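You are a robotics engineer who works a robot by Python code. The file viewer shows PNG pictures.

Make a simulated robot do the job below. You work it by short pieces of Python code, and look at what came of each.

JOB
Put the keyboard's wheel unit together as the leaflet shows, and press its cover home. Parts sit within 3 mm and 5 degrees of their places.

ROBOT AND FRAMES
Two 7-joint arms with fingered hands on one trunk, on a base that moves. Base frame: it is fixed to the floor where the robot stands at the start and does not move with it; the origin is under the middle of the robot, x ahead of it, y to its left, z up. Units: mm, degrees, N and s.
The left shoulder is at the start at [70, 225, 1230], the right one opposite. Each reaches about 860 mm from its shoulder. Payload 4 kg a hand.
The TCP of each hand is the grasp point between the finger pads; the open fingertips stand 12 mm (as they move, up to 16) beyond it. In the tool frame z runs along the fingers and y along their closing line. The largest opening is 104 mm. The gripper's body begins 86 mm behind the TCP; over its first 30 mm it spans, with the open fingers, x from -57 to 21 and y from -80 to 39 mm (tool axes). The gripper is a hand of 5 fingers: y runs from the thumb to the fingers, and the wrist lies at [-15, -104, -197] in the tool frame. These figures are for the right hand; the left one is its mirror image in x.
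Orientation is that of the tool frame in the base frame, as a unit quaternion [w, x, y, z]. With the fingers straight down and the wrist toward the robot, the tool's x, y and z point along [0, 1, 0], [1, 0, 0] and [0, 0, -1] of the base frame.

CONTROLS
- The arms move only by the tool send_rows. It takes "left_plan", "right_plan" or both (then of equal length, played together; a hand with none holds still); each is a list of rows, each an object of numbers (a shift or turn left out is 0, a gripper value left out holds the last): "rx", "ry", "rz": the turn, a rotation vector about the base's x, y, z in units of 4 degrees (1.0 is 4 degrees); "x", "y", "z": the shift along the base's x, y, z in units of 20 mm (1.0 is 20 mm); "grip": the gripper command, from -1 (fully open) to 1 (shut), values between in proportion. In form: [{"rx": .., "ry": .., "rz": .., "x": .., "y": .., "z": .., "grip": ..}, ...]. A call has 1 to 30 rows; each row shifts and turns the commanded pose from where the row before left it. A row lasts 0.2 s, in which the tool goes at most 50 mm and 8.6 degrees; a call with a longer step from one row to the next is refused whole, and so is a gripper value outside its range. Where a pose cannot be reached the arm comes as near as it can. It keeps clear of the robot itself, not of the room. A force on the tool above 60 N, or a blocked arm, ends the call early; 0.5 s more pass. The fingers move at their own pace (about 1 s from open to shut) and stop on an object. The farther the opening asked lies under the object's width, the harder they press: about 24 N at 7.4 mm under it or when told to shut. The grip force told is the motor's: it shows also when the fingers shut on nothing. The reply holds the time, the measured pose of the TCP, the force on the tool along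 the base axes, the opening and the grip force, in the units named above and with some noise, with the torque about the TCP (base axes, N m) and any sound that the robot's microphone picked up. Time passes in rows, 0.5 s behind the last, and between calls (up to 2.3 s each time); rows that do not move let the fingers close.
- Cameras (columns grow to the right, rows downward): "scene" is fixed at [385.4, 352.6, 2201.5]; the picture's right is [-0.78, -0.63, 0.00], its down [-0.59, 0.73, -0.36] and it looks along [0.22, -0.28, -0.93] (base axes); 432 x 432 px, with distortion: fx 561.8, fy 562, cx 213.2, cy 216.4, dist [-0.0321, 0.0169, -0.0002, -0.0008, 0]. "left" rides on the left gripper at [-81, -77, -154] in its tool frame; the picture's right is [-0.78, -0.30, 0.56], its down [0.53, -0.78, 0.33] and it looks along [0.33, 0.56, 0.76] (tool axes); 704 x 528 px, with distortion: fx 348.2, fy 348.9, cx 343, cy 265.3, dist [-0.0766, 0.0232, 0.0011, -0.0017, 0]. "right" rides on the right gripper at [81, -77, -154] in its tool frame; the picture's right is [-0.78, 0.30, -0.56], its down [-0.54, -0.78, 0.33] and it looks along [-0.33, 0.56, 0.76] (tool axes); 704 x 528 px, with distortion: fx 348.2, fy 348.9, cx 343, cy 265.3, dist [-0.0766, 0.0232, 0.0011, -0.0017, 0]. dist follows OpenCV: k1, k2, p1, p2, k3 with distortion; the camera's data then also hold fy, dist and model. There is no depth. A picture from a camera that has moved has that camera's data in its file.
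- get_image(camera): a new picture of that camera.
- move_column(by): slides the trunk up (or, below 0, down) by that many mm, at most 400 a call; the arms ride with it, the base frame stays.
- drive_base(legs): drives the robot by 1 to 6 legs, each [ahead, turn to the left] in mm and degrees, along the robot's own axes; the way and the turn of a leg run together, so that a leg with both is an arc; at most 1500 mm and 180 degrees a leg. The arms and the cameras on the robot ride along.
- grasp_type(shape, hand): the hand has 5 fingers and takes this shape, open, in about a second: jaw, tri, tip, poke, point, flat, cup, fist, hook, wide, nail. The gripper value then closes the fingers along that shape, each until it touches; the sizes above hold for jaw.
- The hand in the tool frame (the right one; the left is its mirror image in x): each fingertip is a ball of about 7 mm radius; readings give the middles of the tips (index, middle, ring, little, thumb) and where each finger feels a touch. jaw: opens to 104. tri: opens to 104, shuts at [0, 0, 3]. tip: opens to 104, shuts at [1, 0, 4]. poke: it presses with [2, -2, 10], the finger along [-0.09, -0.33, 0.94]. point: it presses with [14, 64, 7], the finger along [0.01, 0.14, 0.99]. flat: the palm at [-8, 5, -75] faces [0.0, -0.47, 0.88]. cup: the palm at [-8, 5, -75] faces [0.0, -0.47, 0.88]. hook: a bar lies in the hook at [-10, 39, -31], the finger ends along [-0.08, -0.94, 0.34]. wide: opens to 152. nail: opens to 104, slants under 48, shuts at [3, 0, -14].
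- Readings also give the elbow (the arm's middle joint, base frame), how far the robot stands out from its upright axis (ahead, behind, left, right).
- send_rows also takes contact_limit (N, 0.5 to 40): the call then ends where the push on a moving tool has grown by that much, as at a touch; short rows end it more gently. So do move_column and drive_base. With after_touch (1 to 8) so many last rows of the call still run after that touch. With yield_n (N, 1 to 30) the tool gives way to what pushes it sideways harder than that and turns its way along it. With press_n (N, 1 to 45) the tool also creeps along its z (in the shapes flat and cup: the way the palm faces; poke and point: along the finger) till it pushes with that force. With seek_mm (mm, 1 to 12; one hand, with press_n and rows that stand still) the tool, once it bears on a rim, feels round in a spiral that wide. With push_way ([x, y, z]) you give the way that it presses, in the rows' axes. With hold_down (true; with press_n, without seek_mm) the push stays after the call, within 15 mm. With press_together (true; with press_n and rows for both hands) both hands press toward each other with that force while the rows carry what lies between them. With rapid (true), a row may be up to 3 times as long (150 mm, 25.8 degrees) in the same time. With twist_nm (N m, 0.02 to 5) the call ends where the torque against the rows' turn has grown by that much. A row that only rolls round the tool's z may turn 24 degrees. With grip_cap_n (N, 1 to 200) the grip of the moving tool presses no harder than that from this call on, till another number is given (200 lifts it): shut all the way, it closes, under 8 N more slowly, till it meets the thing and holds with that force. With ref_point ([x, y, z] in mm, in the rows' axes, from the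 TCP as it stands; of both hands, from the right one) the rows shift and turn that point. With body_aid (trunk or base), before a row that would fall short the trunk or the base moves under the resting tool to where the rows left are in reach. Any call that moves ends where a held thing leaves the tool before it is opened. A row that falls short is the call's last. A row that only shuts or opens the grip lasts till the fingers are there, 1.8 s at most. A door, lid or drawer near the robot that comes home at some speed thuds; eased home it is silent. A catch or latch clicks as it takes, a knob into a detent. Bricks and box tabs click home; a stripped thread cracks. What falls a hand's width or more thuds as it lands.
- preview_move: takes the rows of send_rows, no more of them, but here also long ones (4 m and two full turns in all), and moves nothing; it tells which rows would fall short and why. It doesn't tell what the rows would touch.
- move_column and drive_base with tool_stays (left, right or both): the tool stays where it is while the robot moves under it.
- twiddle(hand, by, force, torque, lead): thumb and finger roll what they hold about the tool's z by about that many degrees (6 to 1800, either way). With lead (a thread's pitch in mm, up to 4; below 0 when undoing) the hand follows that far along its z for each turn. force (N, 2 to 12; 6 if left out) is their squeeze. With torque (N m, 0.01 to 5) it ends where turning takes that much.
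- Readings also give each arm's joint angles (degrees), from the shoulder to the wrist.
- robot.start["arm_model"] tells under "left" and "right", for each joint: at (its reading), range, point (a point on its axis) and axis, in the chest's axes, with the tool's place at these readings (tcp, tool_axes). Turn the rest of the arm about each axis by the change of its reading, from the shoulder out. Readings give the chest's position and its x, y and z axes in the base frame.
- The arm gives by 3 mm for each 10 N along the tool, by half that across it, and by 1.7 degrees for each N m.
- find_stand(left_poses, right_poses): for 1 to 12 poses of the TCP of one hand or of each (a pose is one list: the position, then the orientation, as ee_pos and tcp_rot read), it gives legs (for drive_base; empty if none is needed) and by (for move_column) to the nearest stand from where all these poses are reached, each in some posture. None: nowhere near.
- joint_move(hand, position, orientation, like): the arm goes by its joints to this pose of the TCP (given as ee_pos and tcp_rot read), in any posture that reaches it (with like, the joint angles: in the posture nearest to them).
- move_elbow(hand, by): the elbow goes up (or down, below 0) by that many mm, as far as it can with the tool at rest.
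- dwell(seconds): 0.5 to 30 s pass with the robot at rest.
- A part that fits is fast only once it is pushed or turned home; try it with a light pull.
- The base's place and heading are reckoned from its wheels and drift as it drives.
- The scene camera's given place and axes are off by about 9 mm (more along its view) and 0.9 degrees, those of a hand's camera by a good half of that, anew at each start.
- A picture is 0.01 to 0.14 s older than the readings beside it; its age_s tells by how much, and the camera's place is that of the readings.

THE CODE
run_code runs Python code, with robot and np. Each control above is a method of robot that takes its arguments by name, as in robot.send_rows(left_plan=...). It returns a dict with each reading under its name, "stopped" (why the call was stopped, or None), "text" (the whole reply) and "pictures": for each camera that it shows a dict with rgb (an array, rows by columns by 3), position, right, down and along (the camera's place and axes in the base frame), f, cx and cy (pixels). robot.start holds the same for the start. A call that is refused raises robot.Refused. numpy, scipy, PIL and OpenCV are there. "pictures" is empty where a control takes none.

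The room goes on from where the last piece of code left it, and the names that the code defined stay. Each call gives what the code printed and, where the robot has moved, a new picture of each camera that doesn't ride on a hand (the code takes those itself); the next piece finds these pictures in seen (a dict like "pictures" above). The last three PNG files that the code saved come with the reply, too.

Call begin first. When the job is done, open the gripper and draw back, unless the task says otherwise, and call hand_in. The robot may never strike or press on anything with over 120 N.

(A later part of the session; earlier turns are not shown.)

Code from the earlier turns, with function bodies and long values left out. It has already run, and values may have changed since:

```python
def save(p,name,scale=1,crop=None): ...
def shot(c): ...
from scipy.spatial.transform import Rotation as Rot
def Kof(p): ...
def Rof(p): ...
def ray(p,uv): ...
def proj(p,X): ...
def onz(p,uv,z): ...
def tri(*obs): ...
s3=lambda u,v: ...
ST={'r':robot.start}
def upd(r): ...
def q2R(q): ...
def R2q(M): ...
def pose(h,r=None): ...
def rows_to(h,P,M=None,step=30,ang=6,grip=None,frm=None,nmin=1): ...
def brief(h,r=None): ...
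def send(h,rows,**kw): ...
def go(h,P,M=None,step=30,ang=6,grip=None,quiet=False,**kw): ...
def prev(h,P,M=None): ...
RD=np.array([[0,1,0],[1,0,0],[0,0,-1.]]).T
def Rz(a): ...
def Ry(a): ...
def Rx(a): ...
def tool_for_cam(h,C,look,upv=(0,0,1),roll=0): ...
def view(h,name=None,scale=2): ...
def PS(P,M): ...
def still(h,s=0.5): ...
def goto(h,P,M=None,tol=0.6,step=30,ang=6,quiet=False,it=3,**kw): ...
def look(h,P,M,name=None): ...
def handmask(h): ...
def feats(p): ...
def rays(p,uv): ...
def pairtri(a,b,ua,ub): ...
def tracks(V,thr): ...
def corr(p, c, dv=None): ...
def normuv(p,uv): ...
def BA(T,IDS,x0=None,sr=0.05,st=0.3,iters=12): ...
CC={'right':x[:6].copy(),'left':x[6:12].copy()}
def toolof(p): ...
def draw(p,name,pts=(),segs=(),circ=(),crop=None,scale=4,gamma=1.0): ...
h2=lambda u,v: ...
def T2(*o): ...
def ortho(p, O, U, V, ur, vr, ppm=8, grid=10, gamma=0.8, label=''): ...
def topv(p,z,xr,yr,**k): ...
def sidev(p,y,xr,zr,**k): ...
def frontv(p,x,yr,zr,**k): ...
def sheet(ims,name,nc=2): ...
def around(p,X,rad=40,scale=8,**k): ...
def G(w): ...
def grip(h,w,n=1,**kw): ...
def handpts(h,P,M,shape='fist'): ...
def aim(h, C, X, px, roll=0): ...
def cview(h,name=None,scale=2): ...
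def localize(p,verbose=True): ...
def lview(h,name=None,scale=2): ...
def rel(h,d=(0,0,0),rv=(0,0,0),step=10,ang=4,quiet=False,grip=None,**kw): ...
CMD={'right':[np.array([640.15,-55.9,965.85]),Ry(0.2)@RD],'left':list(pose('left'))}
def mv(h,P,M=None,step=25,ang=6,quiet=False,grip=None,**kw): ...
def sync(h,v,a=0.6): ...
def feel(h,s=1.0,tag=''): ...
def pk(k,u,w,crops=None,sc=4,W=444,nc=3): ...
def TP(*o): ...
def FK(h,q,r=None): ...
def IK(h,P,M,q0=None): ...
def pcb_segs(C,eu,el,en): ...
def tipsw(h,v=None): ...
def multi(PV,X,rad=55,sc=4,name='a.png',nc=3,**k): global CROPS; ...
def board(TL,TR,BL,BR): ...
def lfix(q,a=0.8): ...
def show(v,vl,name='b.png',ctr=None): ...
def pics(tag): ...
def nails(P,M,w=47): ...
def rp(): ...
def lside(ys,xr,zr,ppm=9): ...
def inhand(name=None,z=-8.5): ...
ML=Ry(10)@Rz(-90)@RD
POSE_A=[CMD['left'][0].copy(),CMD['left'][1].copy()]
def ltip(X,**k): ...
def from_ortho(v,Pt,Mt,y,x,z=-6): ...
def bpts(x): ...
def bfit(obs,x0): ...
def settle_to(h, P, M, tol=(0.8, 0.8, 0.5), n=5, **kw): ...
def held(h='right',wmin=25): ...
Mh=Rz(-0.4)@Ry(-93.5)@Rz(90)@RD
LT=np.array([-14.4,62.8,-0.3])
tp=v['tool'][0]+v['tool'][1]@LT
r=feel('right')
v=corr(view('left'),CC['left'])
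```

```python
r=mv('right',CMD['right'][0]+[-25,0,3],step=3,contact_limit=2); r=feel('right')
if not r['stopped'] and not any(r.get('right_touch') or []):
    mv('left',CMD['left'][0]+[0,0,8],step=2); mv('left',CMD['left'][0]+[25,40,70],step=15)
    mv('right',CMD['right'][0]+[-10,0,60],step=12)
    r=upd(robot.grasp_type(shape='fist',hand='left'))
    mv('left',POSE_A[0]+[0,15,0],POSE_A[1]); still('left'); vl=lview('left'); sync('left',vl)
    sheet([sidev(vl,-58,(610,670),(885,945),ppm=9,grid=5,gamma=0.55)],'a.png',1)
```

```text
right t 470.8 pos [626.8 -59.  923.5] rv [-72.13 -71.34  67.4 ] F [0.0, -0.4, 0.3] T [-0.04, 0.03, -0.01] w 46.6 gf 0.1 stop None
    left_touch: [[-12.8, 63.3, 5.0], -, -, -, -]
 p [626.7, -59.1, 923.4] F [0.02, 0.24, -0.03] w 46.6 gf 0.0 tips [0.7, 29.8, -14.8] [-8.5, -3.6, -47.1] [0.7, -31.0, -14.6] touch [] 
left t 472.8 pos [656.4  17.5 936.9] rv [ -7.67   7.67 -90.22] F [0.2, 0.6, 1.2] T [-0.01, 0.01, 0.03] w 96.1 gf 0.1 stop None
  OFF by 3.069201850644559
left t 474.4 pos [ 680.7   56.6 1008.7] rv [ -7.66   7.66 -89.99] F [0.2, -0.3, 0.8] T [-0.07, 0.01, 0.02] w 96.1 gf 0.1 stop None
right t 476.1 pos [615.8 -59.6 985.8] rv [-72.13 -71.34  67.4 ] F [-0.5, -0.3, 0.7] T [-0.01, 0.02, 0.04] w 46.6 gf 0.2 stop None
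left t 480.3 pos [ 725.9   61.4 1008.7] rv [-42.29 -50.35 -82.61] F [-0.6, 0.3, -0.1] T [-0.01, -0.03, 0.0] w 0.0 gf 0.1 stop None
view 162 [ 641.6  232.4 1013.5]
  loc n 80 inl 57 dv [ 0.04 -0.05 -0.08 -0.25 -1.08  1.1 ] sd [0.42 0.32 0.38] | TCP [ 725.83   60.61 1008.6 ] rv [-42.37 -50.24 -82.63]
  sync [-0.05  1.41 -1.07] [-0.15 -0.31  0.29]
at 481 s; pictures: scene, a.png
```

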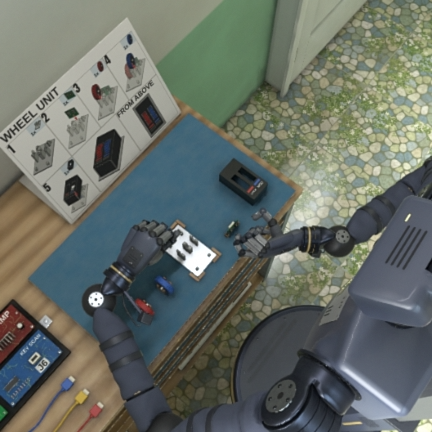

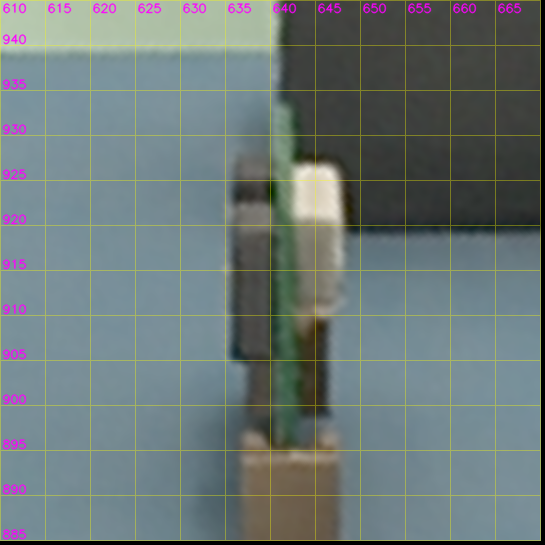

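```python
mv('right',[650,-58,1000],Rz(-0.4)@Ry(-45)@Rz(90)@RD)
mv('right',[650,-58,1000],Rz(45)@Ry(-10)@RD)
r=upd(robot.grasp_type(shape='tri',hand='right')); grip('right',22,n=2,grip_cap_n=200)
Mg=Rz(-0.4)@Ry(-5)@RD; TRIC=np.array([0.4,-0.7,3.3])
Pg=np.array([640.8,-58.2,902.0])-Mg@TRIC; print(Pg)
mv('right',Pg+[0,0,55],Mg); still('right'); v=lview('right'); sync('right',v,0.8)
mv('right',Pg+[0,0,38],Mg,step=5); still('right'); v=lview('right'); sync('right',v)
mv('right',Pg+[0,0,5],Mg,step=3,contact_limit=1.5); feel('right'); v=lview('right'); sync('right',v)
def both(v,yy=-58,xr=(605,680),zr=(888,955)):
    return lside((yy,),xr,zr,ppm=8)+[draw(v,None,crop=(270,260,420,395),scale=4,gamma=0.6)]
sheet(both(v),'a.png',2)
```

```text
right t 482.2 pos [630.6 -57.6 989.1] rv [-57.39 -56.82  75.86] F [0.1, 0.4, -0.1] T [0.01, 0.0, 0.01] w 46.6 gf 0.1 stop None
    right hand out of reach, approached as far as the arm can: row 5 (row 5: joint 4 at its end (1 is at the shoulder); short by 3.0 mm and 4.0 degrees)
  OFF by 22.256010424152812
right t 483.1 pos [635.2 -56.5 986.4] rv [-52.73 -51.8   71.33] F [-0.1, -0.3, 0.8] T [-0.02, 0.0, -0.03] w 46.6 gf 0.0 stop None
    right hand out of reach, approached as far as the arm can: row 3 (row 3: joint 4 at its end (1 is at the shoulder); short by 2.0 mm and 6.0 degrees)
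  OFF by 20.155644370746355
w 23.3 gf 0.1 F [-0.4, 0.6, 0.1] [[9.9, 18.3, 3.9], [-9.5, 17.3, 3.6], [-24.6, -7.8, -55.0], [-35.7, -7.4, -60.7], [-0.3, -19.2, 3.2]] None
[641.21 -58.6  905.35]
right t 488.4 pos [625.  -58.4 945.1] rv [-63.01 -21.7   34.6 ] F [-0.8, -0.3, 0.3] T [-0.03, 0.01, -0.01] w 23.6 gf 0.0 stop None
  OFF by 22.25355417081072
view 163 [455.3  31.  936. ]
  loc n 120 inl 89 dv [ 0.01 -0.03 -0.09  0.22 -0.7   0.6 ] sd [0.36 0.44 0.42] | TCP [624.48 -57.2  945.89] rv [-62.89 -21.7   34.68]
  sync [-16.73   1.41 -14.45] [-64.26 -17.15  32.18]
right t 491.3 pos [638.  -58.4 940.2] rv [-12.52  -8.45   6.67] F [-0.7, -0.3, 0.6] T [-0.02, 0.01, 0.01] w 23.6 gf 0.2 stop None
  OFF by 4.498692064565853
view 164 [ 530.9   43.1 1061.3]
  loc n 265 inl 216 dv [-0.06  0.11  0.04 -0.78  0.55 -0.4 ] sd [0.15 0.2  0.34] | TCP [637.84 -57.5  940.67] rv [-12.59  -8.4    6.62]
  sync [-3.37  1.1  -2.68] [-12.87  -3.39   6.46]
right t 494.5 pos [640.1 -58.3 909. ] rv [-5.11 -6.4   2.51] F [-0.5, 1.3, 0.0] T [-0.02, 0.05, 0.0] w 23.6 gf 0.0 stop None
 p [639.6, -58.4, 908.8] F [-0.01, 0.02, 0.26] w 23.6 gf 0.1 tips [9.9, 18.3, 3.9] [-9.5, 17.3, 3.6] [-0.3, -19.2, 3.2] touch [] 
view 165 [ 542.7   33.3 1043.6]
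  loc n 260 inl 221 dv [-0.07  0.04 -0.1  -0.01 -0.47  1.7 ] sd [0.18 0.23 0.32] | TCP [639.64 -57.99 908.76] rv [-5.15 -6.43  2.51]
  sync [-1.57  0.61 -1.59] [-5.25 -1.42  2.68]
view 166 [ 641.1  232.5 1013.3]
at 495 s; pictures: scene, a.png
```

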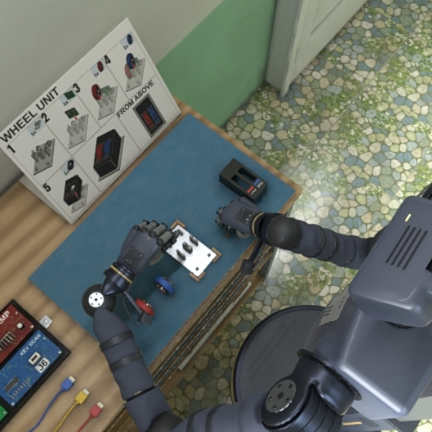

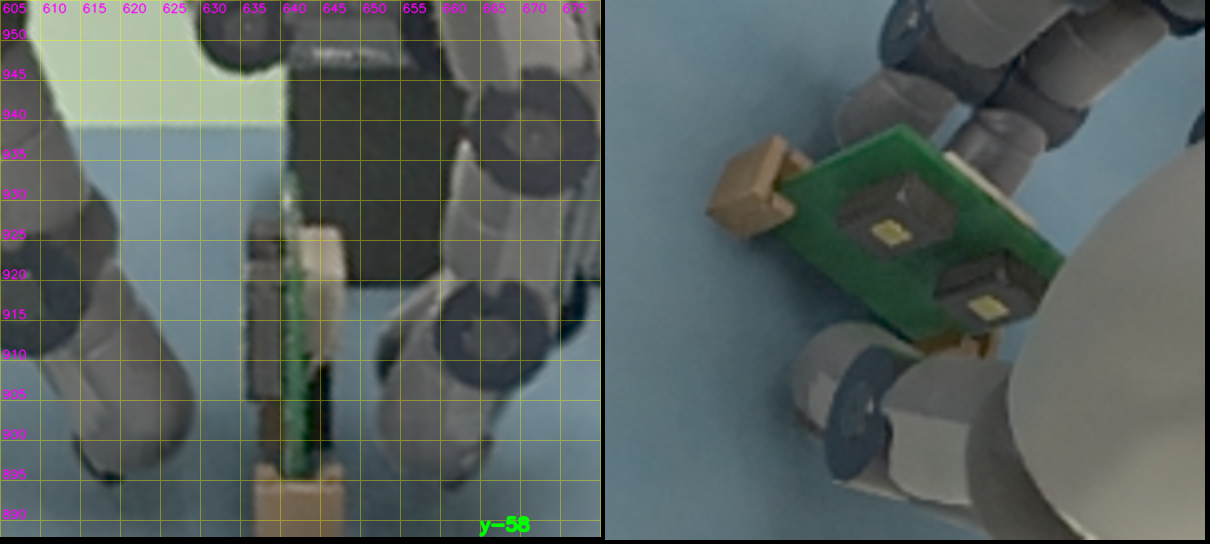

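```python
print(ST['r']['right_joint angles'],ST['r']['right_elbow'])
_mv=mv
def mv(h,P,M=None,**k):
    r=_mv(h,P,M,**k)
    if not r['stopped'] and ('out of reach' in r['text'] or np.linalg.norm(pose(h,r)[0]-P)>8):
        CMD[h]=list(pose(h,r)); raise RuntimeError('fell short: '+str([l for l in r['text'].split('\n') if 'reach' in l]))
    return r
CMD['right']=[v['tool'][0].copy(),v['tool'][1].copy()]
print(robot.preview_move(right_plan=rows_to('right',Pg+[0,0,4],Mg,frm=CMD['right']))['text'])
mv('right',Pg+[0,0,4],Mg,step=1.5,ang=1.5,contact_limit=1.5)
v=settle_to('right',Pg+[0,0,4],Mg,tol=(0.6,0.8,1.2)); feel('right'); print(np.degrees(Rot.from_matrix(v['tool'][1]@Mg.T).as_rotvec()),ST['r']['right_joint angles'],ST['r']['right_elbow'])
sheet(both(v),'a.png',2)
```

```text
[3.9, 1.5, -37.9, 129.9, -24.4, -97.0, 24.1] [329.7, -220.0, 903.3]
every row is in reach
right fingertips at the last pose, as now bent (base frame): [[660.0, -51.0, 907.0], [660.0, -69.0, 907.0], [630.0, -85.0, 963.0], [628.0, -96.0, 970.0], [623.0, -60.0, 905.0]]
right t 496.8 pos [641.1 -59.5 909.5] rv [ 0.16 -5.03 -0.49] F [-1.6, 0.5, 0.1] T [0.01, -0.01, 0.01] w 23.6 gf 0.0 stop None
view 167 [ 552.3   23.4 1055.9]
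   err tool [ 0.06  0.7  -0.47]
 p [641.0, -59.3, 909.6] F [0.28, -0.07, 0.14] w 23.6 gf 0.1 tips [9.9, 18.3, 3.9] [-9.5, 17.3, 3.6] [-0.3, -19.2, 3.2] touch [] 
[0.1  0.02 0.01] [7.0, 5.7, -38.0, 130.6, -17.3, -98.8, 32.9] [347.1, -245.4, 904.0]
view 168 [ 641.1  232.5 1013.4]
at 498 s; pictures: scene, a.png
```

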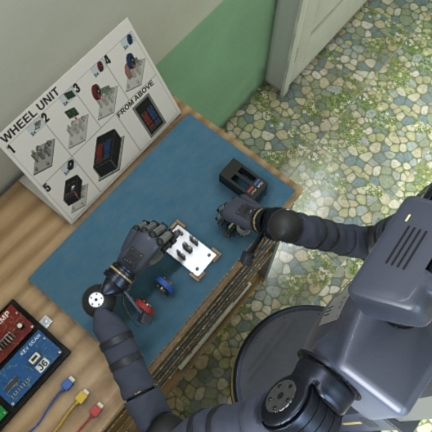

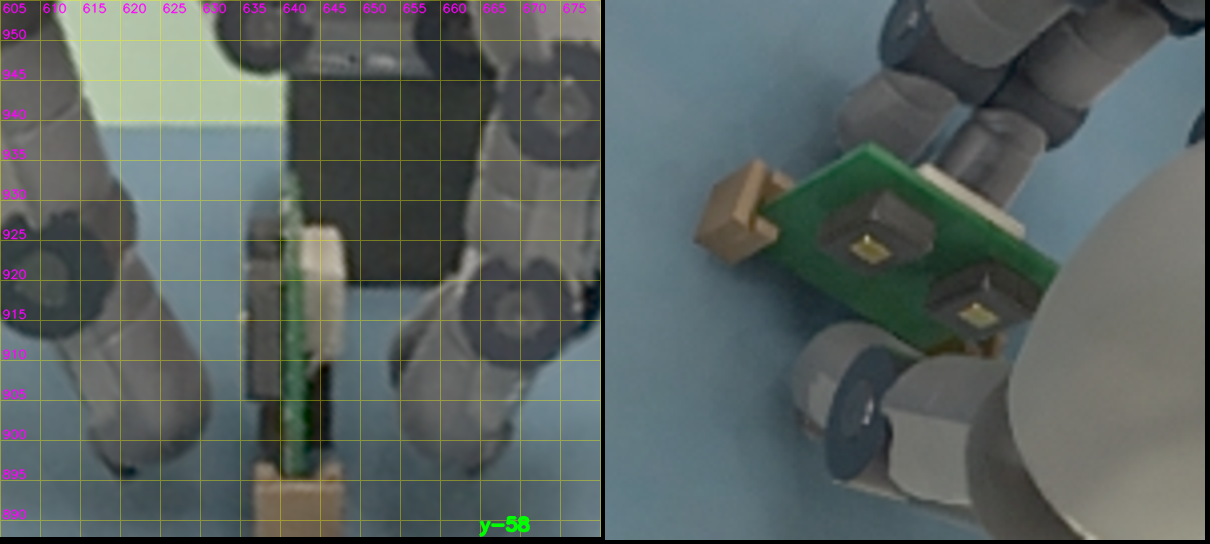

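```python
mv('right',Pg+[0,0,60],Mg,step=5,contact_limit=2)
for k in range(3):
    r=upd(robot.move_elbow(hand='right',by=120)); print(r['right_elbow'],r['right_joint angles'],r['stopped'],r['right_ee_pos'])
    if r['right_elbow'][2]>1120 or r['stopped']: break
```

```text
right t 501.1 pos [642.1 -60.  966.8] rv [ 0.16 -5.03 -0.49] F [0.5, 0.3, 0.1] T [-0.02, -0.02, 0.02] w 23.6 gf 0.0 stop None
[518.8, -358.1, 1033.3] [47.2, 27.5, -67.0, 134.8, 16.1, -110.6, 75.3] None [642.2, -60.1, 966.9]
[570.2, -381.2, 1141.0] [72.6, 31.9, -91.0, 134.8, 30.6, -101.1, 97.9] None [642.0, -60.2, 966.7]
at 504 s; pictures: scene
```

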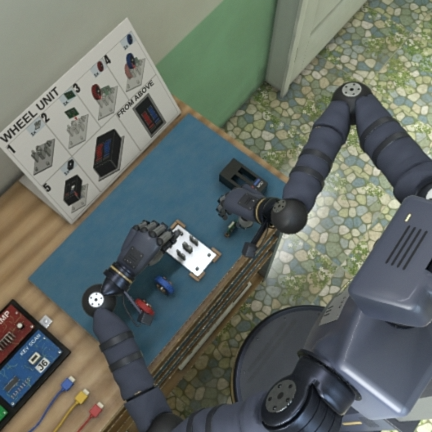

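```python
still('right'); v=lview('right'); sync('right',v,0.9)
mv('right',Pg+[0,0,38],Mg,step=5); still('right'); v=lview('right'); sync('right',v)
mv('right',Pg+[0,0,3],Mg,step=3,contact_limit=1.5); still('right'); v=lview('right'); sync('right',v)
grip('right',11,n=2)
mv('right',Pg+[0,0,0.3],Mg,step=1,contact_limit=1.5)
v=settle_to('right',Pg+[0,0,0.3],Mg,tol=(0.6,0.6,0.7),n=6); feel('right')
sheet(both(v),'a.png',2)
```

```text
view 169 [ 552.1   22.7 1114.2]
  loc n 283 inl 250 dv [-0.04  0.11 -0.04 -0.15 -0.33 -0.95] sd [0.09 0.13 0.26] | TCP [641.19 -59.51 966.21] rv [ 0.09 -4.93 -0.38]
  sync [-0.02 -0.9   0.86] [0.1  0.07 0.02]
right t 505.9 pos [642.7 -58.8 943.2] rv [ 0.16 -5.03 -0.49] F [-0.6, 1.0, -0.6] T [0.01, -0.02, 0.02] w 23.6 gf 0.2 stop None
view 170 [ 551.7   23.1 1088.9]
  loc n 266 inl 223 dv [0.   0.03 0.03 0.09 0.53 0.64] sd [0.09 0.16 0.23] | TCP [641.2  -58.27 942.6 ] rv [ 0.08 -4.99 -0.37]
  sync [-0.01  0.33 -0.74] [0.09 0.01 0.03]
right t 509.2 pos [641.9 -56.2 907.4] rv [ 0.16 -5.03 -0.49] F [0.5, 0.0, 0.2] T [0.01, -0.01, 0.02] w 23.6 gf 0.0 stop None
view 171 [ 552.2   23.8 1054.1]
  loc n 210 inl 187 dv [ 0.04  0.09  0.01 -0.39  1.1  -0.21] sd [0.12 0.14 0.27] | TCP [641.32 -56.98 907.02] rv [ 0.08 -5.02 -0.36]
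  sync [ 0.11  1.62 -1.33] [ 0.09 -0.02  0.04]
w 9.7 gf 0.0 F [-0.7, -0.5, -0.3] [[7.9, 11.8, 4.0], [-8.9, 12.3, 3.7], [-25.4, -7.6, -56.7], [-35.6, -8.1, -61.1], [0.2, -12.2, 3.0]] None
right t 512.1 pos [640.6 -59.8 905.5] rv [ 0.16 -5.03 -0.49] F [0.5, -0.1, -0.5] T [-0.01, 0.03, 0.05] w 11.0 gf 0.1 stop None
view 172 [ 551.5   23.4 1053.7]
   err tool [ 0.05 -0.35 -0.53]
 p [640.6, -59.7, 905.5] F [0.06, -0.09, 0.17] w 11.0 gf 0.1 tips [8.5, 12.7, 4.2] [-8.9, 12.3, 3.7] [0.3, -13.8, 3.3] touch [] 
view 173 [ 641.2  232.5 1013.3]
at 514 s; pictures: scene, a.png
```

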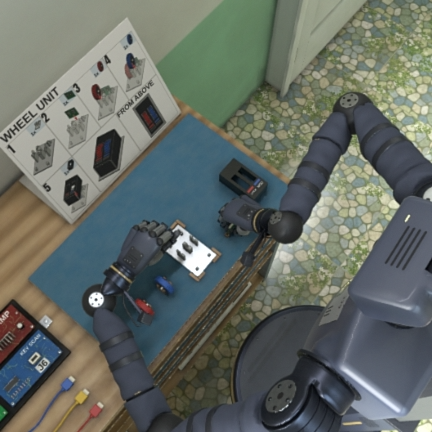

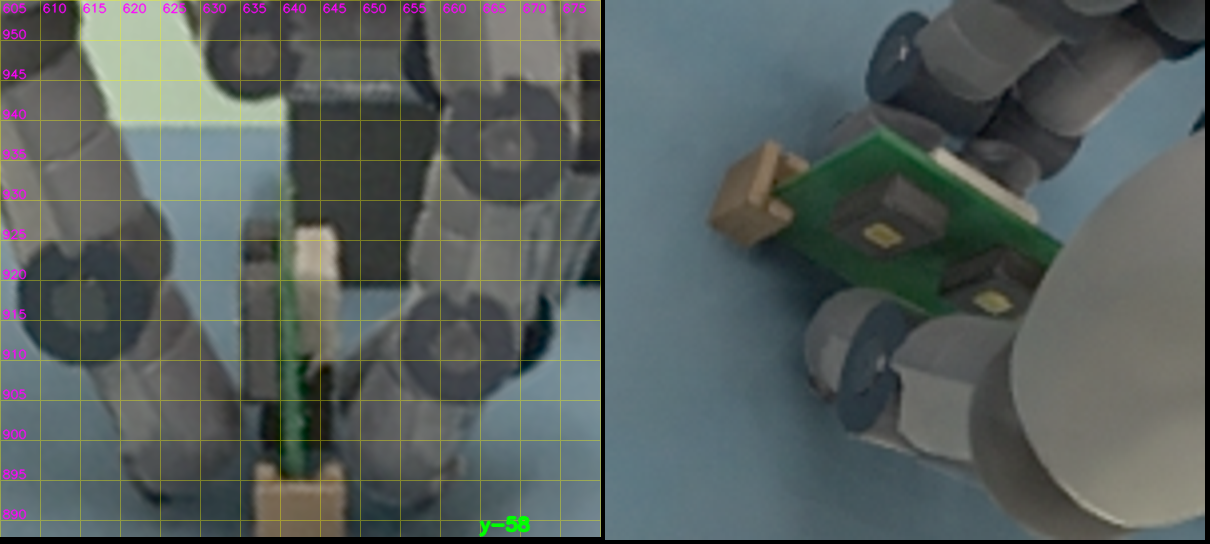

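```python
grip('right',0,n=5,grip_cap_n=5); feel('right'); feel('right'); v=lview('right')
sheet(both(v),'a.png',2)
```

```text
w 0.2 gf 5.1 F [1.9, -0.1, 0.3] [[8.8, 5.0, 4.6], [-7.7, 5.9, 4.4], [-25.5, -6.4, -62.9], [-35.3, -7.6, -67.2], [0.8, -7.3, 3.2]] None
 p [641.3, -59.7, 906.0] F [1.68, -0.28, -0.24] w 0.2 gf 4.9 tips [8.8, 5.0, 4.6] [-7.7, 5.9, 4.4] [0.0, -7.1, 3.2] touch [[8.8, -0.1, 4.4], [-7.6, -0.2, 3.5], [1.3, -2.3, 1.6]] 
 p [641.3, -59.7, 906.0] F [1.87, -0.12, 0.0] w 0.2 gf 5.0 tips [8.8, 5.0, 4.6] [-7.7, 5.9, 4.4] [0.0, -7.1, 3.2] touch [[9.1, -0.4, 3.9], [-8.5, -0.6, 4.3], [1.6, -1.8, 1.9]] 
view 174 [ 552.    23.4 1053.6]
  loc n 210 inl 182 dv [ 0.01  0.12  0.08 -0.22 -0.36 -0.45] sd [0.13 0.19 0.27] | TCP [641.08 -58.91 906.18] rv [ 0.07 -4.97 -0.41]
view 175 [ 641.4  232.5 1013.2]
at 517 s; pictures: scene, a.png
```

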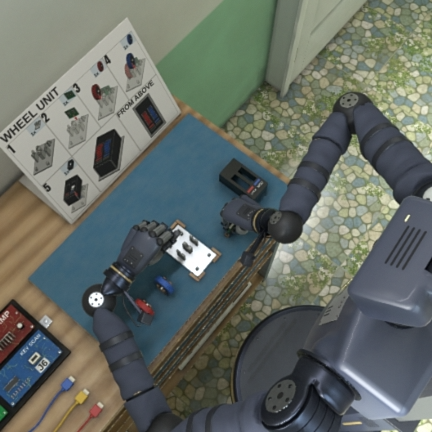

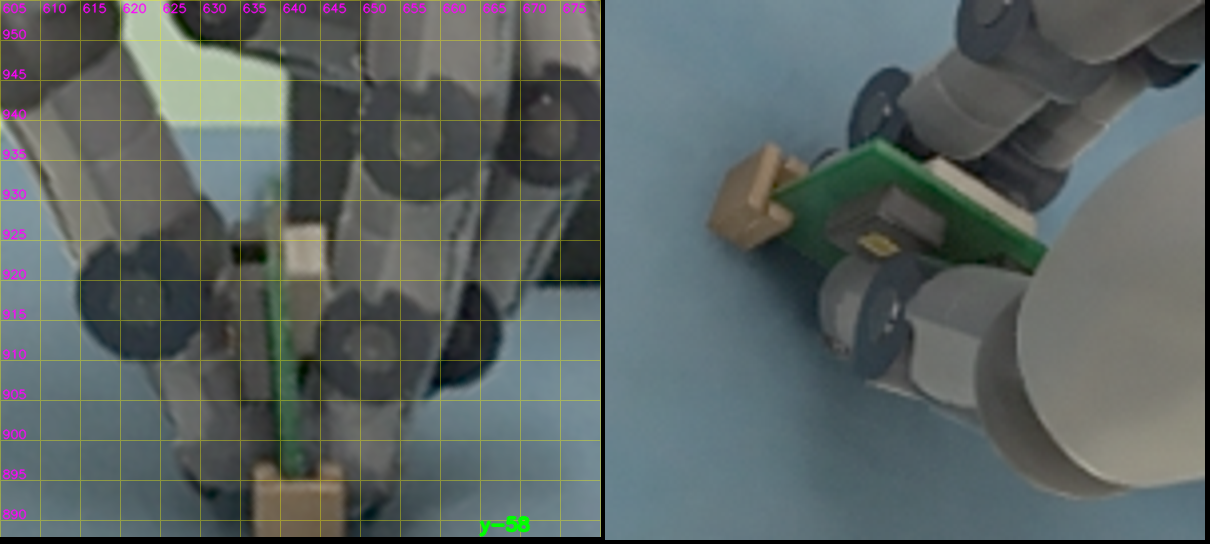

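```python
v=lview('right','r0.png',scale=1)
vl=lview('left','l0.png',scale=1)
sheet(both(v,-58),'a.png')
feel('right',1.0)
```

```text
view 176 [ 552.    23.4 1053.6]
  loc n 200 inl 173 dv [ 0.01  0.12  0.08 -0.22 -0.29 -0.52] sd [0.15 0.2  0.28] | TCP [641.09 -58.86 906.12] rv [ 0.07 -4.97 -0.41]
view 177 [ 641.4  232.5 1013.2]
  loc n 81 inl 58 dv [ 0.03 -0.02 -0.09 -0.18 -0.94  1.33] sd [0.19 0.28 0.24] | TCP [ 725.61   60.81 1008.43] rv [-42.41 -50.18 -82.63]
view 178 [ 641.4  232.5 1013.2]
 p [641.3, -59.7, 906.0] F [1.55, -0.25, 0.01] w 0.2 gf 5.1 tips [8.8, 5.0, 4.6] [-7.7, 5.9, 4.4] [0.0, -7.1, 3.2] touch [[9.1, 0.2, 4.3], [-8.0, 0.0, 4.0], [1.3, -2.4, 2.6]]
at 518 s; pictures: scene, r0.png, l0.png, a.png
```

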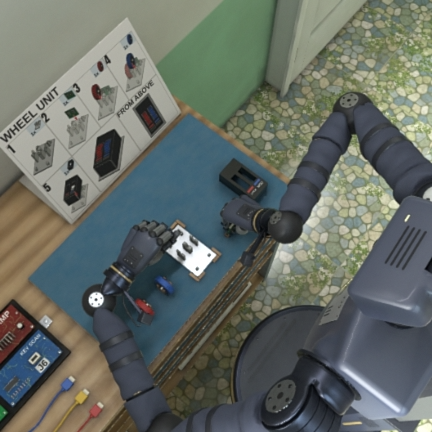

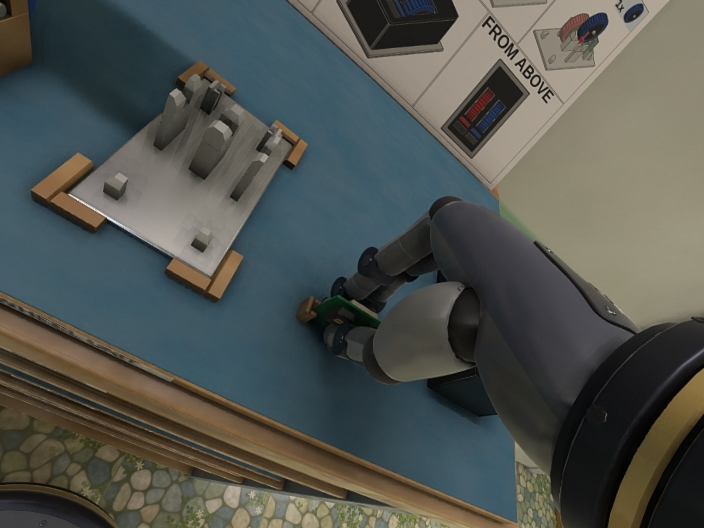

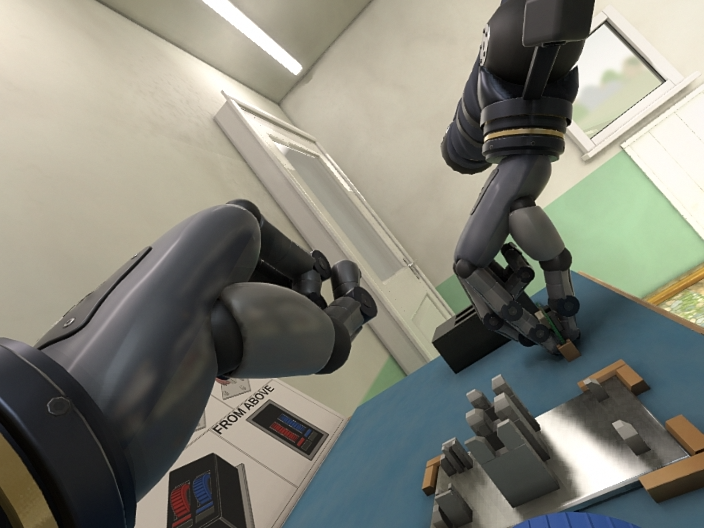

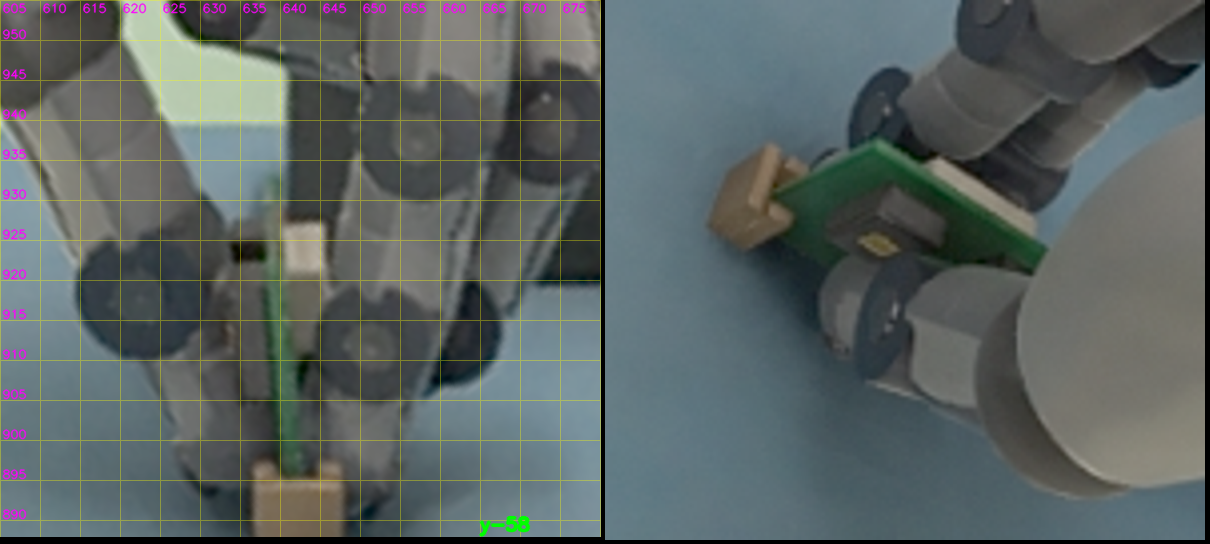

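```python
P=CMD['right'][0].copy()
mv('right',P+[0.6,0,0],step=1,quiet=True); feel('right',1.0,'shift')
P=CMD['right'][0].copy()
mv('right',P+[0,0,4],step=1,quiet=True); feel('right',1.0,'up4')
v=lview('right')
sheet(both(v,-58),'a.png')
```

```text
shift p [642.3, -59.4, 904.5] F [-0.14, -0.76, 0.23] w 0.2 gf 5.0 tips [8.8, 5.0, 4.6] [-7.7, 5.9, 4.4] [-0.1, -7.9, 3.6] touch [[9.1, -0.2, 3.1], [-8.2, -0.4, 3.5], [0.8, -1.5, 2.0]] 
up4 p [642.6, -58.6, 910.4] F [0.17, -1.62, -0.46] w 0.2 gf 5.4 tips [8.8, 5.0, 4.6] [-8.4, 5.1, 4.1] [-0.1, -7.9, 3.6] touch [[9.2, 0.6, 3.1], [-8.5, 1.0, 4.8], [0.8, -2.4, 2.3]] 
view 179 [ 552.6   23.1 1056.2]
  loc n 218 inl 188 dv [ 0.03  0.01  0.02 -0.26  0.81  0.44] sd [0.14 0.16 0.31] | TCP [641.84 -58.09 909.82] rv [ 0.04 -5.03 -0.38]
view 180 [ 641.2  232.2 1013.4]
at 522 s; pictures: scene, a.png
```

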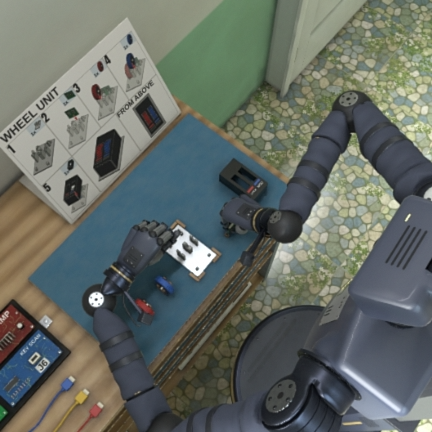

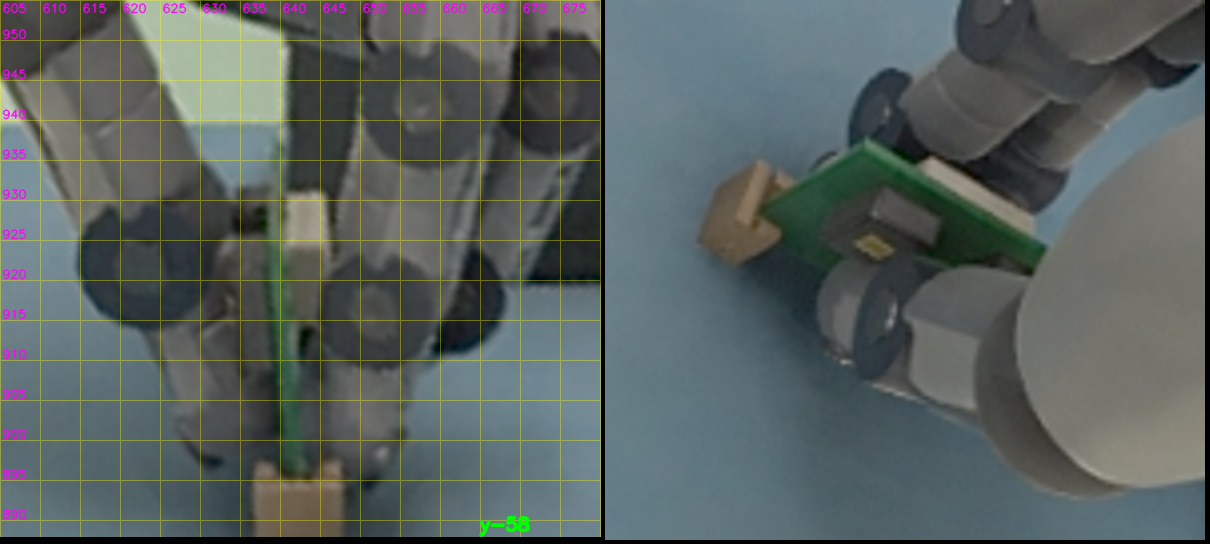

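```python
a0=rp()
P=CMD['right'][0].copy()+[0,-0.7,0]
mv('right',P,step=1,quiet=True); feel('right',0.7,'y')
for i in range(3):
    send('right',rows_to('right',P+[0,0,2],step=1,frm=CMD['right'])+rows_to('right',P,step=1,frm=[P+[0,0,2],CMD['right'][1]]))
feel('right',1.0,'wig')
v=lview('right')
a1=rp()
sheet([a0,a1]+lside((-58,),(605,680),(888,955),ppm=7),'a.png',nc=3)
```

```text
view 181 [ 552.6   23.1 1056.2]
y p [642.8, -58.9, 910.2] F [-0.11, -0.86, -0.43] w 0.2 gf 5.4 tips [8.8, 5.0, 4.6] [-8.4, 5.1, 4.1] [-0.1, -7.9, 3.6] touch [[8.6, -0.3, 3.1], [-8.2, 0.3, 4.7], [0.6, -2.1, 1.9]] 
wig p [642.0, -59.7, 910.4] F [-1.06, 0.14, 0.02] w 0.2 gf 4.9 tips [9.6, 5.0, 3.7] [-9.9, 5.8, 2.2] [1.3, -6.8, 2.6] touch [[9.4, 0.8, 3.4], [-9.9, -0.2, 2.8], [1.3, -1.6, 2.3]] 
view 182 [ 552.8   22.9 1057. ]
  loc n 213 inl 189 dv [-0.01 -0.04  0.01  0.17 -0.28  0.46] sd [0.1  0.16 0.25] | TCP [642.29 -59.34 910.51] rv [ 0.06 -4.97 -0.4 ]
view 183 [ 552.8   22.9 1057. ]
view 184 [ 640.7  230.6 1013.3]
at 527 s; pictures: scene, a.png
```

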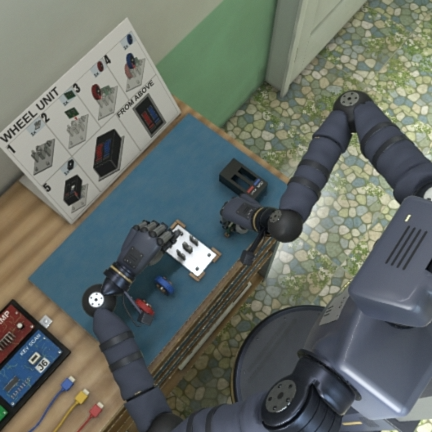

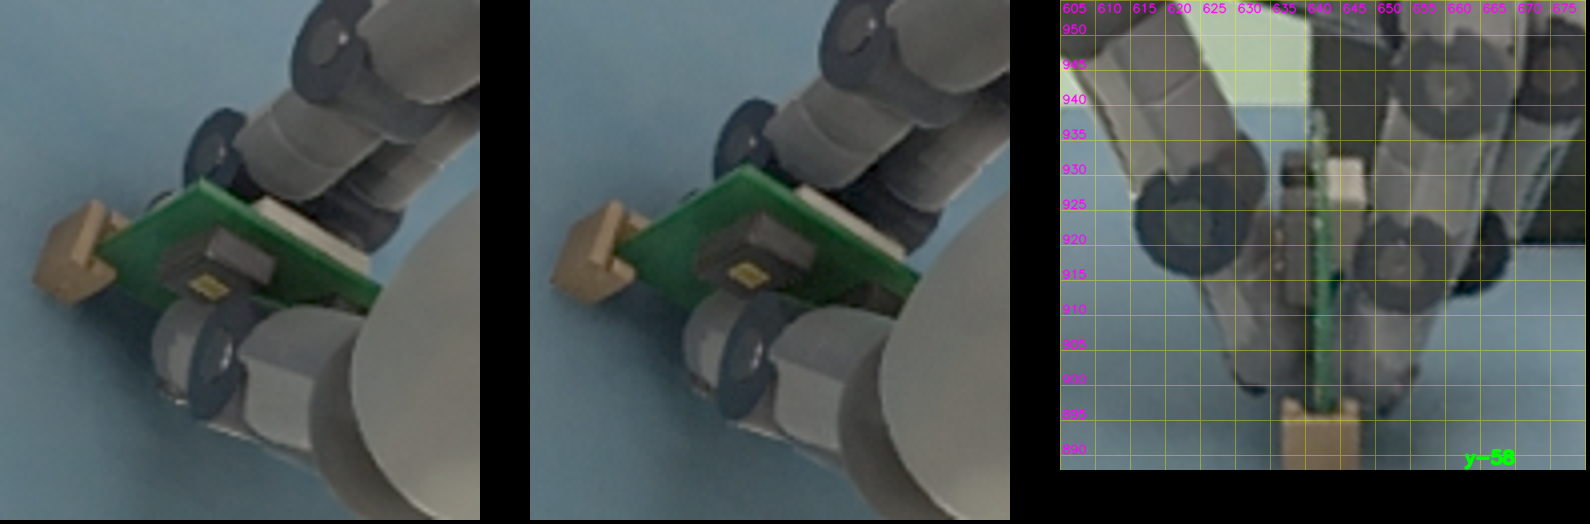

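```python
a0=a1
P=CMD['right'][0].copy()+[-0.4,0,0]
mv('right',P,step=1,quiet=True)
rows=[]
for i in range(6):
    rows+=[{'z':0.05},{'z':0.05},{'z':-0.05},{'z':-0.05}]
r=upd(robot.send_rows(right_plan=rows)); print(r['stopped'])
feel('right',1.0,'wig')
v=lview('right')
a1=rp()
sheet([a0,a1]+lside((-58,),(605,680),(888,955),ppm=7),'a.png',nc=3)
```

```text
None
wig p [642.1, -61.1, 910.4] F [0.58, 0.89, 0.08] w 0.2 gf 4.8 tips [8.7, 5.6, 5.8] [-8.8, 6.1, 4.4] [0.0, -7.1, 2.6] touch [[8.7, 0.9, 3.2], [-8.8, 0.2, 4.3], [0.1, -1.5, 0.0]] 
view 185 [ 550.8   20.9 1057.7]
  loc n 203 inl 178 dv [ 0.11  0.05  0.02  0.21  0.56 -0.01] sd [0.17 0.23 0.33] | TCP [640.55 -60.28 910.74] rv [ 0.11 -5.01 -0.32]
view 186 [ 550.8   20.9 1057.7]
view 187 [ 640.9  230.7 1013.2]
at 534 s; pictures: scene, a.png
```

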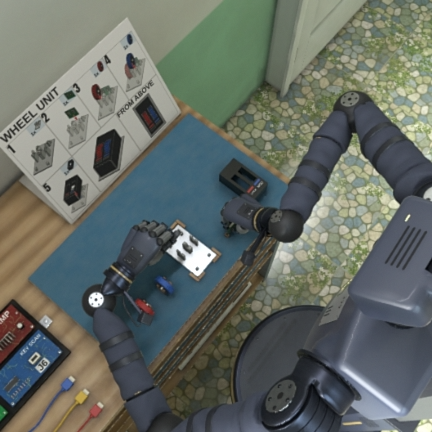

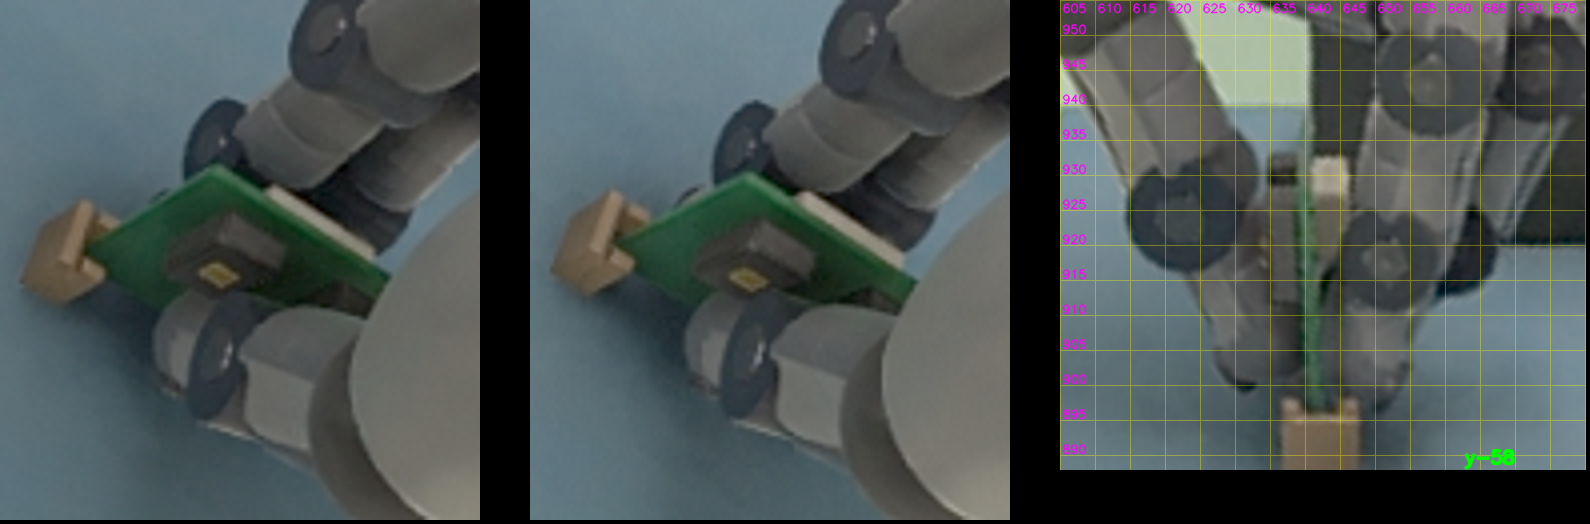

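```python
for C in [(731,300,1020),(731,310,1030),(731,290,1010)]:
    P,M=aim('left',C,(731,50,920),(520,340),30)
    hp=handpts('left',P,M)
    print(C,P,hp.min(0),hp.max(0))
    prev('left',P,M)
hp=handpts('left',*CMD['left']); print(hp.min(0),hp.max(0))
```

```text
(731, 300, 1020) [803.29 125.25 996.51] [730.42 109.79 959.08] [ 867.8   345.89 1102.75]
every row is in reach
left fingertips at the last pose, as now bent (base frame): [[800.0, 177.0, 1026.0], [816.0, 177.0, 1024.0], [831.0, 182.0, 1024.0], [844.0, 185.0, 1026.0], [784.0, 132.0, 1023.0]]
(731, 310, 1030) [ 803.29  135.75 1003.06] [730.42 119.5  966.36] [ 867.8   355.9  1110.97]
every row is in reach
left fingertips at the last pose, as now bent (base frame): [[800.0, 187.0, 1033.0], [816.0, 188.0, 1031.0], [831.0, 193.0, 1031.0], [844.0, 195.0, 1033.0], [784.0, 143.0, 1030.0]]
(731, 290, 1010) [803.29 114.78 990.31] [730.42 100.19 952.1 ] [ 867.8   335.87 1094.67]
every row is in reach
left fingertips at the last pose, as now bent (base frame): [[800.0, 167.0, 1018.0], [816.0, 167.0, 1016.0], [831.0, 173.0, 1016.0], [844.0, 175.0, 1018.0], [784.0, 123.0, 1017.0]]
[641.24  48.87 968.27] [ 786.25  282.72 1114.73]
at 534 s; pictures: scene
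```

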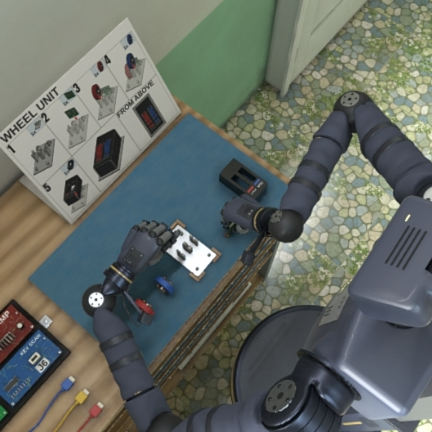

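```python
s=seen['scene']
def sray(u,v,z):
    d=np.array(s['along'])+np.array(s['right'])*(u-s['cx'])/s['f']+np.array(s['down'])*(v-s['cy'])/s['f']
    p=np.array(s['position']); return p+d*(z-p[2])/d[2]
for uv in [(76,222),(183,111),(192,113),(29,275),(196,275),(176,221)]:
    print(uv,sray(*uv,893))
```

```text
(76, 222) [954.95 190.24 893.  ]
(183, 111) [ 952.94 -220.15  893.  ]
(192, 113) [ 930.19 -230.6   893.  ]
(29, 275) [948.19 359.02 893.  ]
(196, 275) [636.9  107.23 893.  ]
(176, 221) [763.58  32.03 893.  ]
at 534 s; pictures: none, as the robot has not moved
```

```python
PL,MLv=aim('left',(732.5,305,1020),(731,50,920),(520,340),30)
mv('left',PL,MLv,step=15,ang=3)
still('left',0.7)
vl=lview('left','l0.png',scale=1)
feel('right',0.5)
sheet(lside((31,51,71),(675,765),(888,960),ppm=6),'a.png',nc=3)
```

```text
left t 535.9 pos [801.7 131.2 997.7] rv [-46.35 -42.79 -84.18] F [-0.3, 0.0, -0.3] T [-0.03, -0.02, 0.02] w 0.0 gf 0.0 stop None
    right_touch: [[9.2, 0.9, 3.1], [-8.5, -0.1, 4.1], -, -, [0.6, -2.1, 1.0]]
view 188 [ 731.6  307.6 1018.3]
  loc n 71 inl 45 dv [ 0.01 -0.04 -0.03  0.2  -1.12  1.13] sd [0.34 0.22 0.26] | TCP [802.72 130.95 997.68] rv [-46.29 -42.67 -84.18]
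 p [642.4, -61.0, 910.1] F [-0.18, 0.35, 0.19] w 0.2 gf 4.5 tips [8.7, 5.6, 5.8] [-8.8, 6.1, 4.4] [0.0, -7.1, 2.6] touch [[8.3, 1.1, 2.9], [-8.6, 0.6, 4.3], [0.1, -1.4, 1.3]] 
view 189 [ 731.6  307.6 1018.2]
at 537 s; pictures: scene, l0.png, a.png
```

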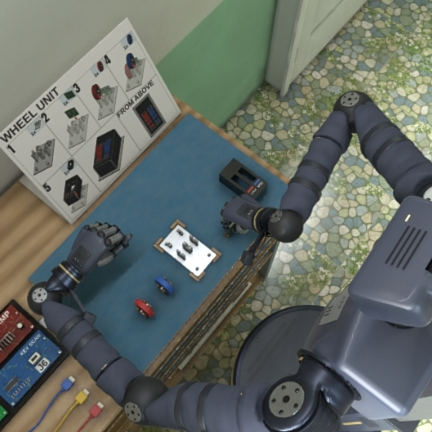

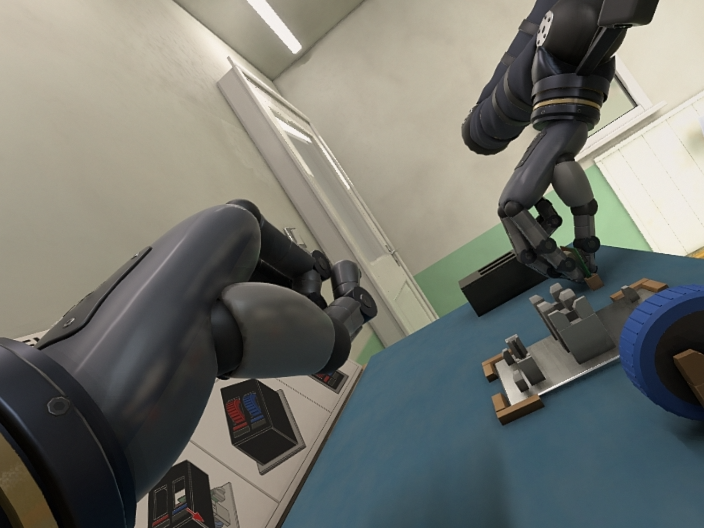

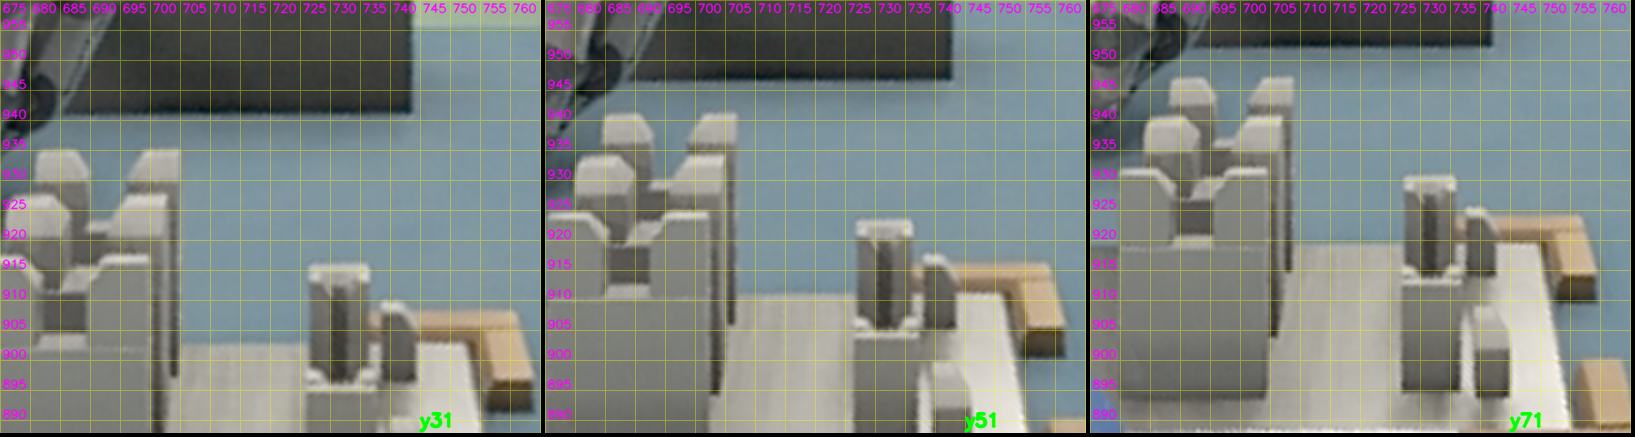

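```python
P=CMD['right'][0].copy()
mv('right',P+[0,0,12],step=2,quiet=True); feel('right',0.5,'up12')
a0=rp()
r=ST['r']
sheet([a1,a0],'a.png',nc=2)
a1=a0
```

```text
up12 p [641.7, -59.9, 922.1] F [-0.11, -0.18, 0.14] w 0.2 gf 4.8 tips [8.9, 5.6, 5.5] [-8.8, 6.1, 4.4] [0.0, -7.1, 2.6] touch [[9.4, 1.0, 3.2], [-8.7, 0.3, 3.8], [-0.1, -2.6, 0.6]] 
view 190 [ 553.7   22.5 1069.7]
at 539 s; pictures: scene, a.png
```

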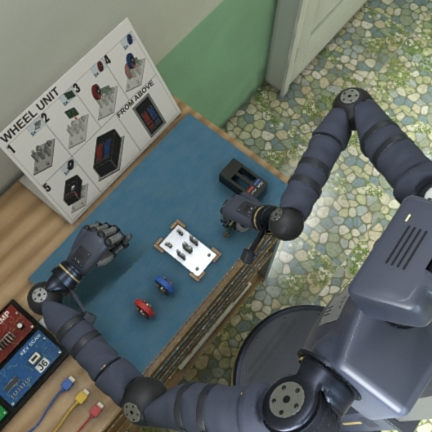

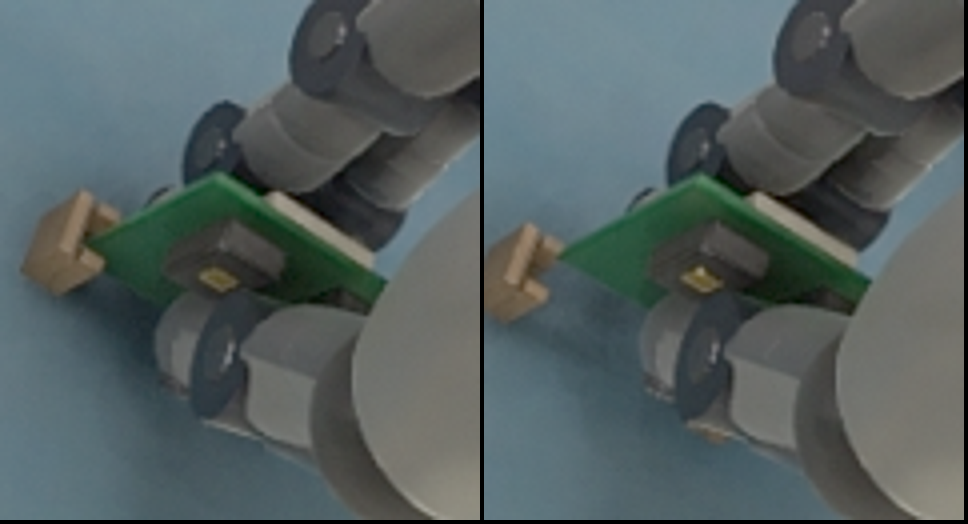

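```python
P=CMD['right'][0].copy()
mv('right',[P[0],P[1],926],step=3,quiet=True)
mv('right',[731.5,-40,926],step=8,quiet=True); feel('right',0.5,'x731')
v=lview('right')
a0=rp()
sheet([a1,a0]+lside((-22,),(695,770),(895,965),ppm=7),'a.png',nc=3)
a1=a0
```

```text
x731 p [731.7, -40.7, 927.3] F [0.22, -0.45, 0.04] w 0.2 gf 5.6 tips [9.6, 5.3, 4.4] [-8.8, 6.1, 4.4] [0.7, -7.6, 1.5] touch [[9.3, 0.0, 3.7], [-8.8, -0.6, 3.2], [0.3, -2.5, 1.4]] 
view 191 [ 642.    40.7 1074. ]
  loc n 347 inl 293 dv [0.06 0.   0.12 0.59 0.52 0.01] sd [0.08 0.14 0.22] | TCP [731.94 -40.69 927.05] rv [ 0.07 -4.96 -0.37]
view 192 [ 642.    40.7 1074. ]
view 193 [ 731.6  307.6 1018.3]
at 543 s; pictures: scene, a.png
```

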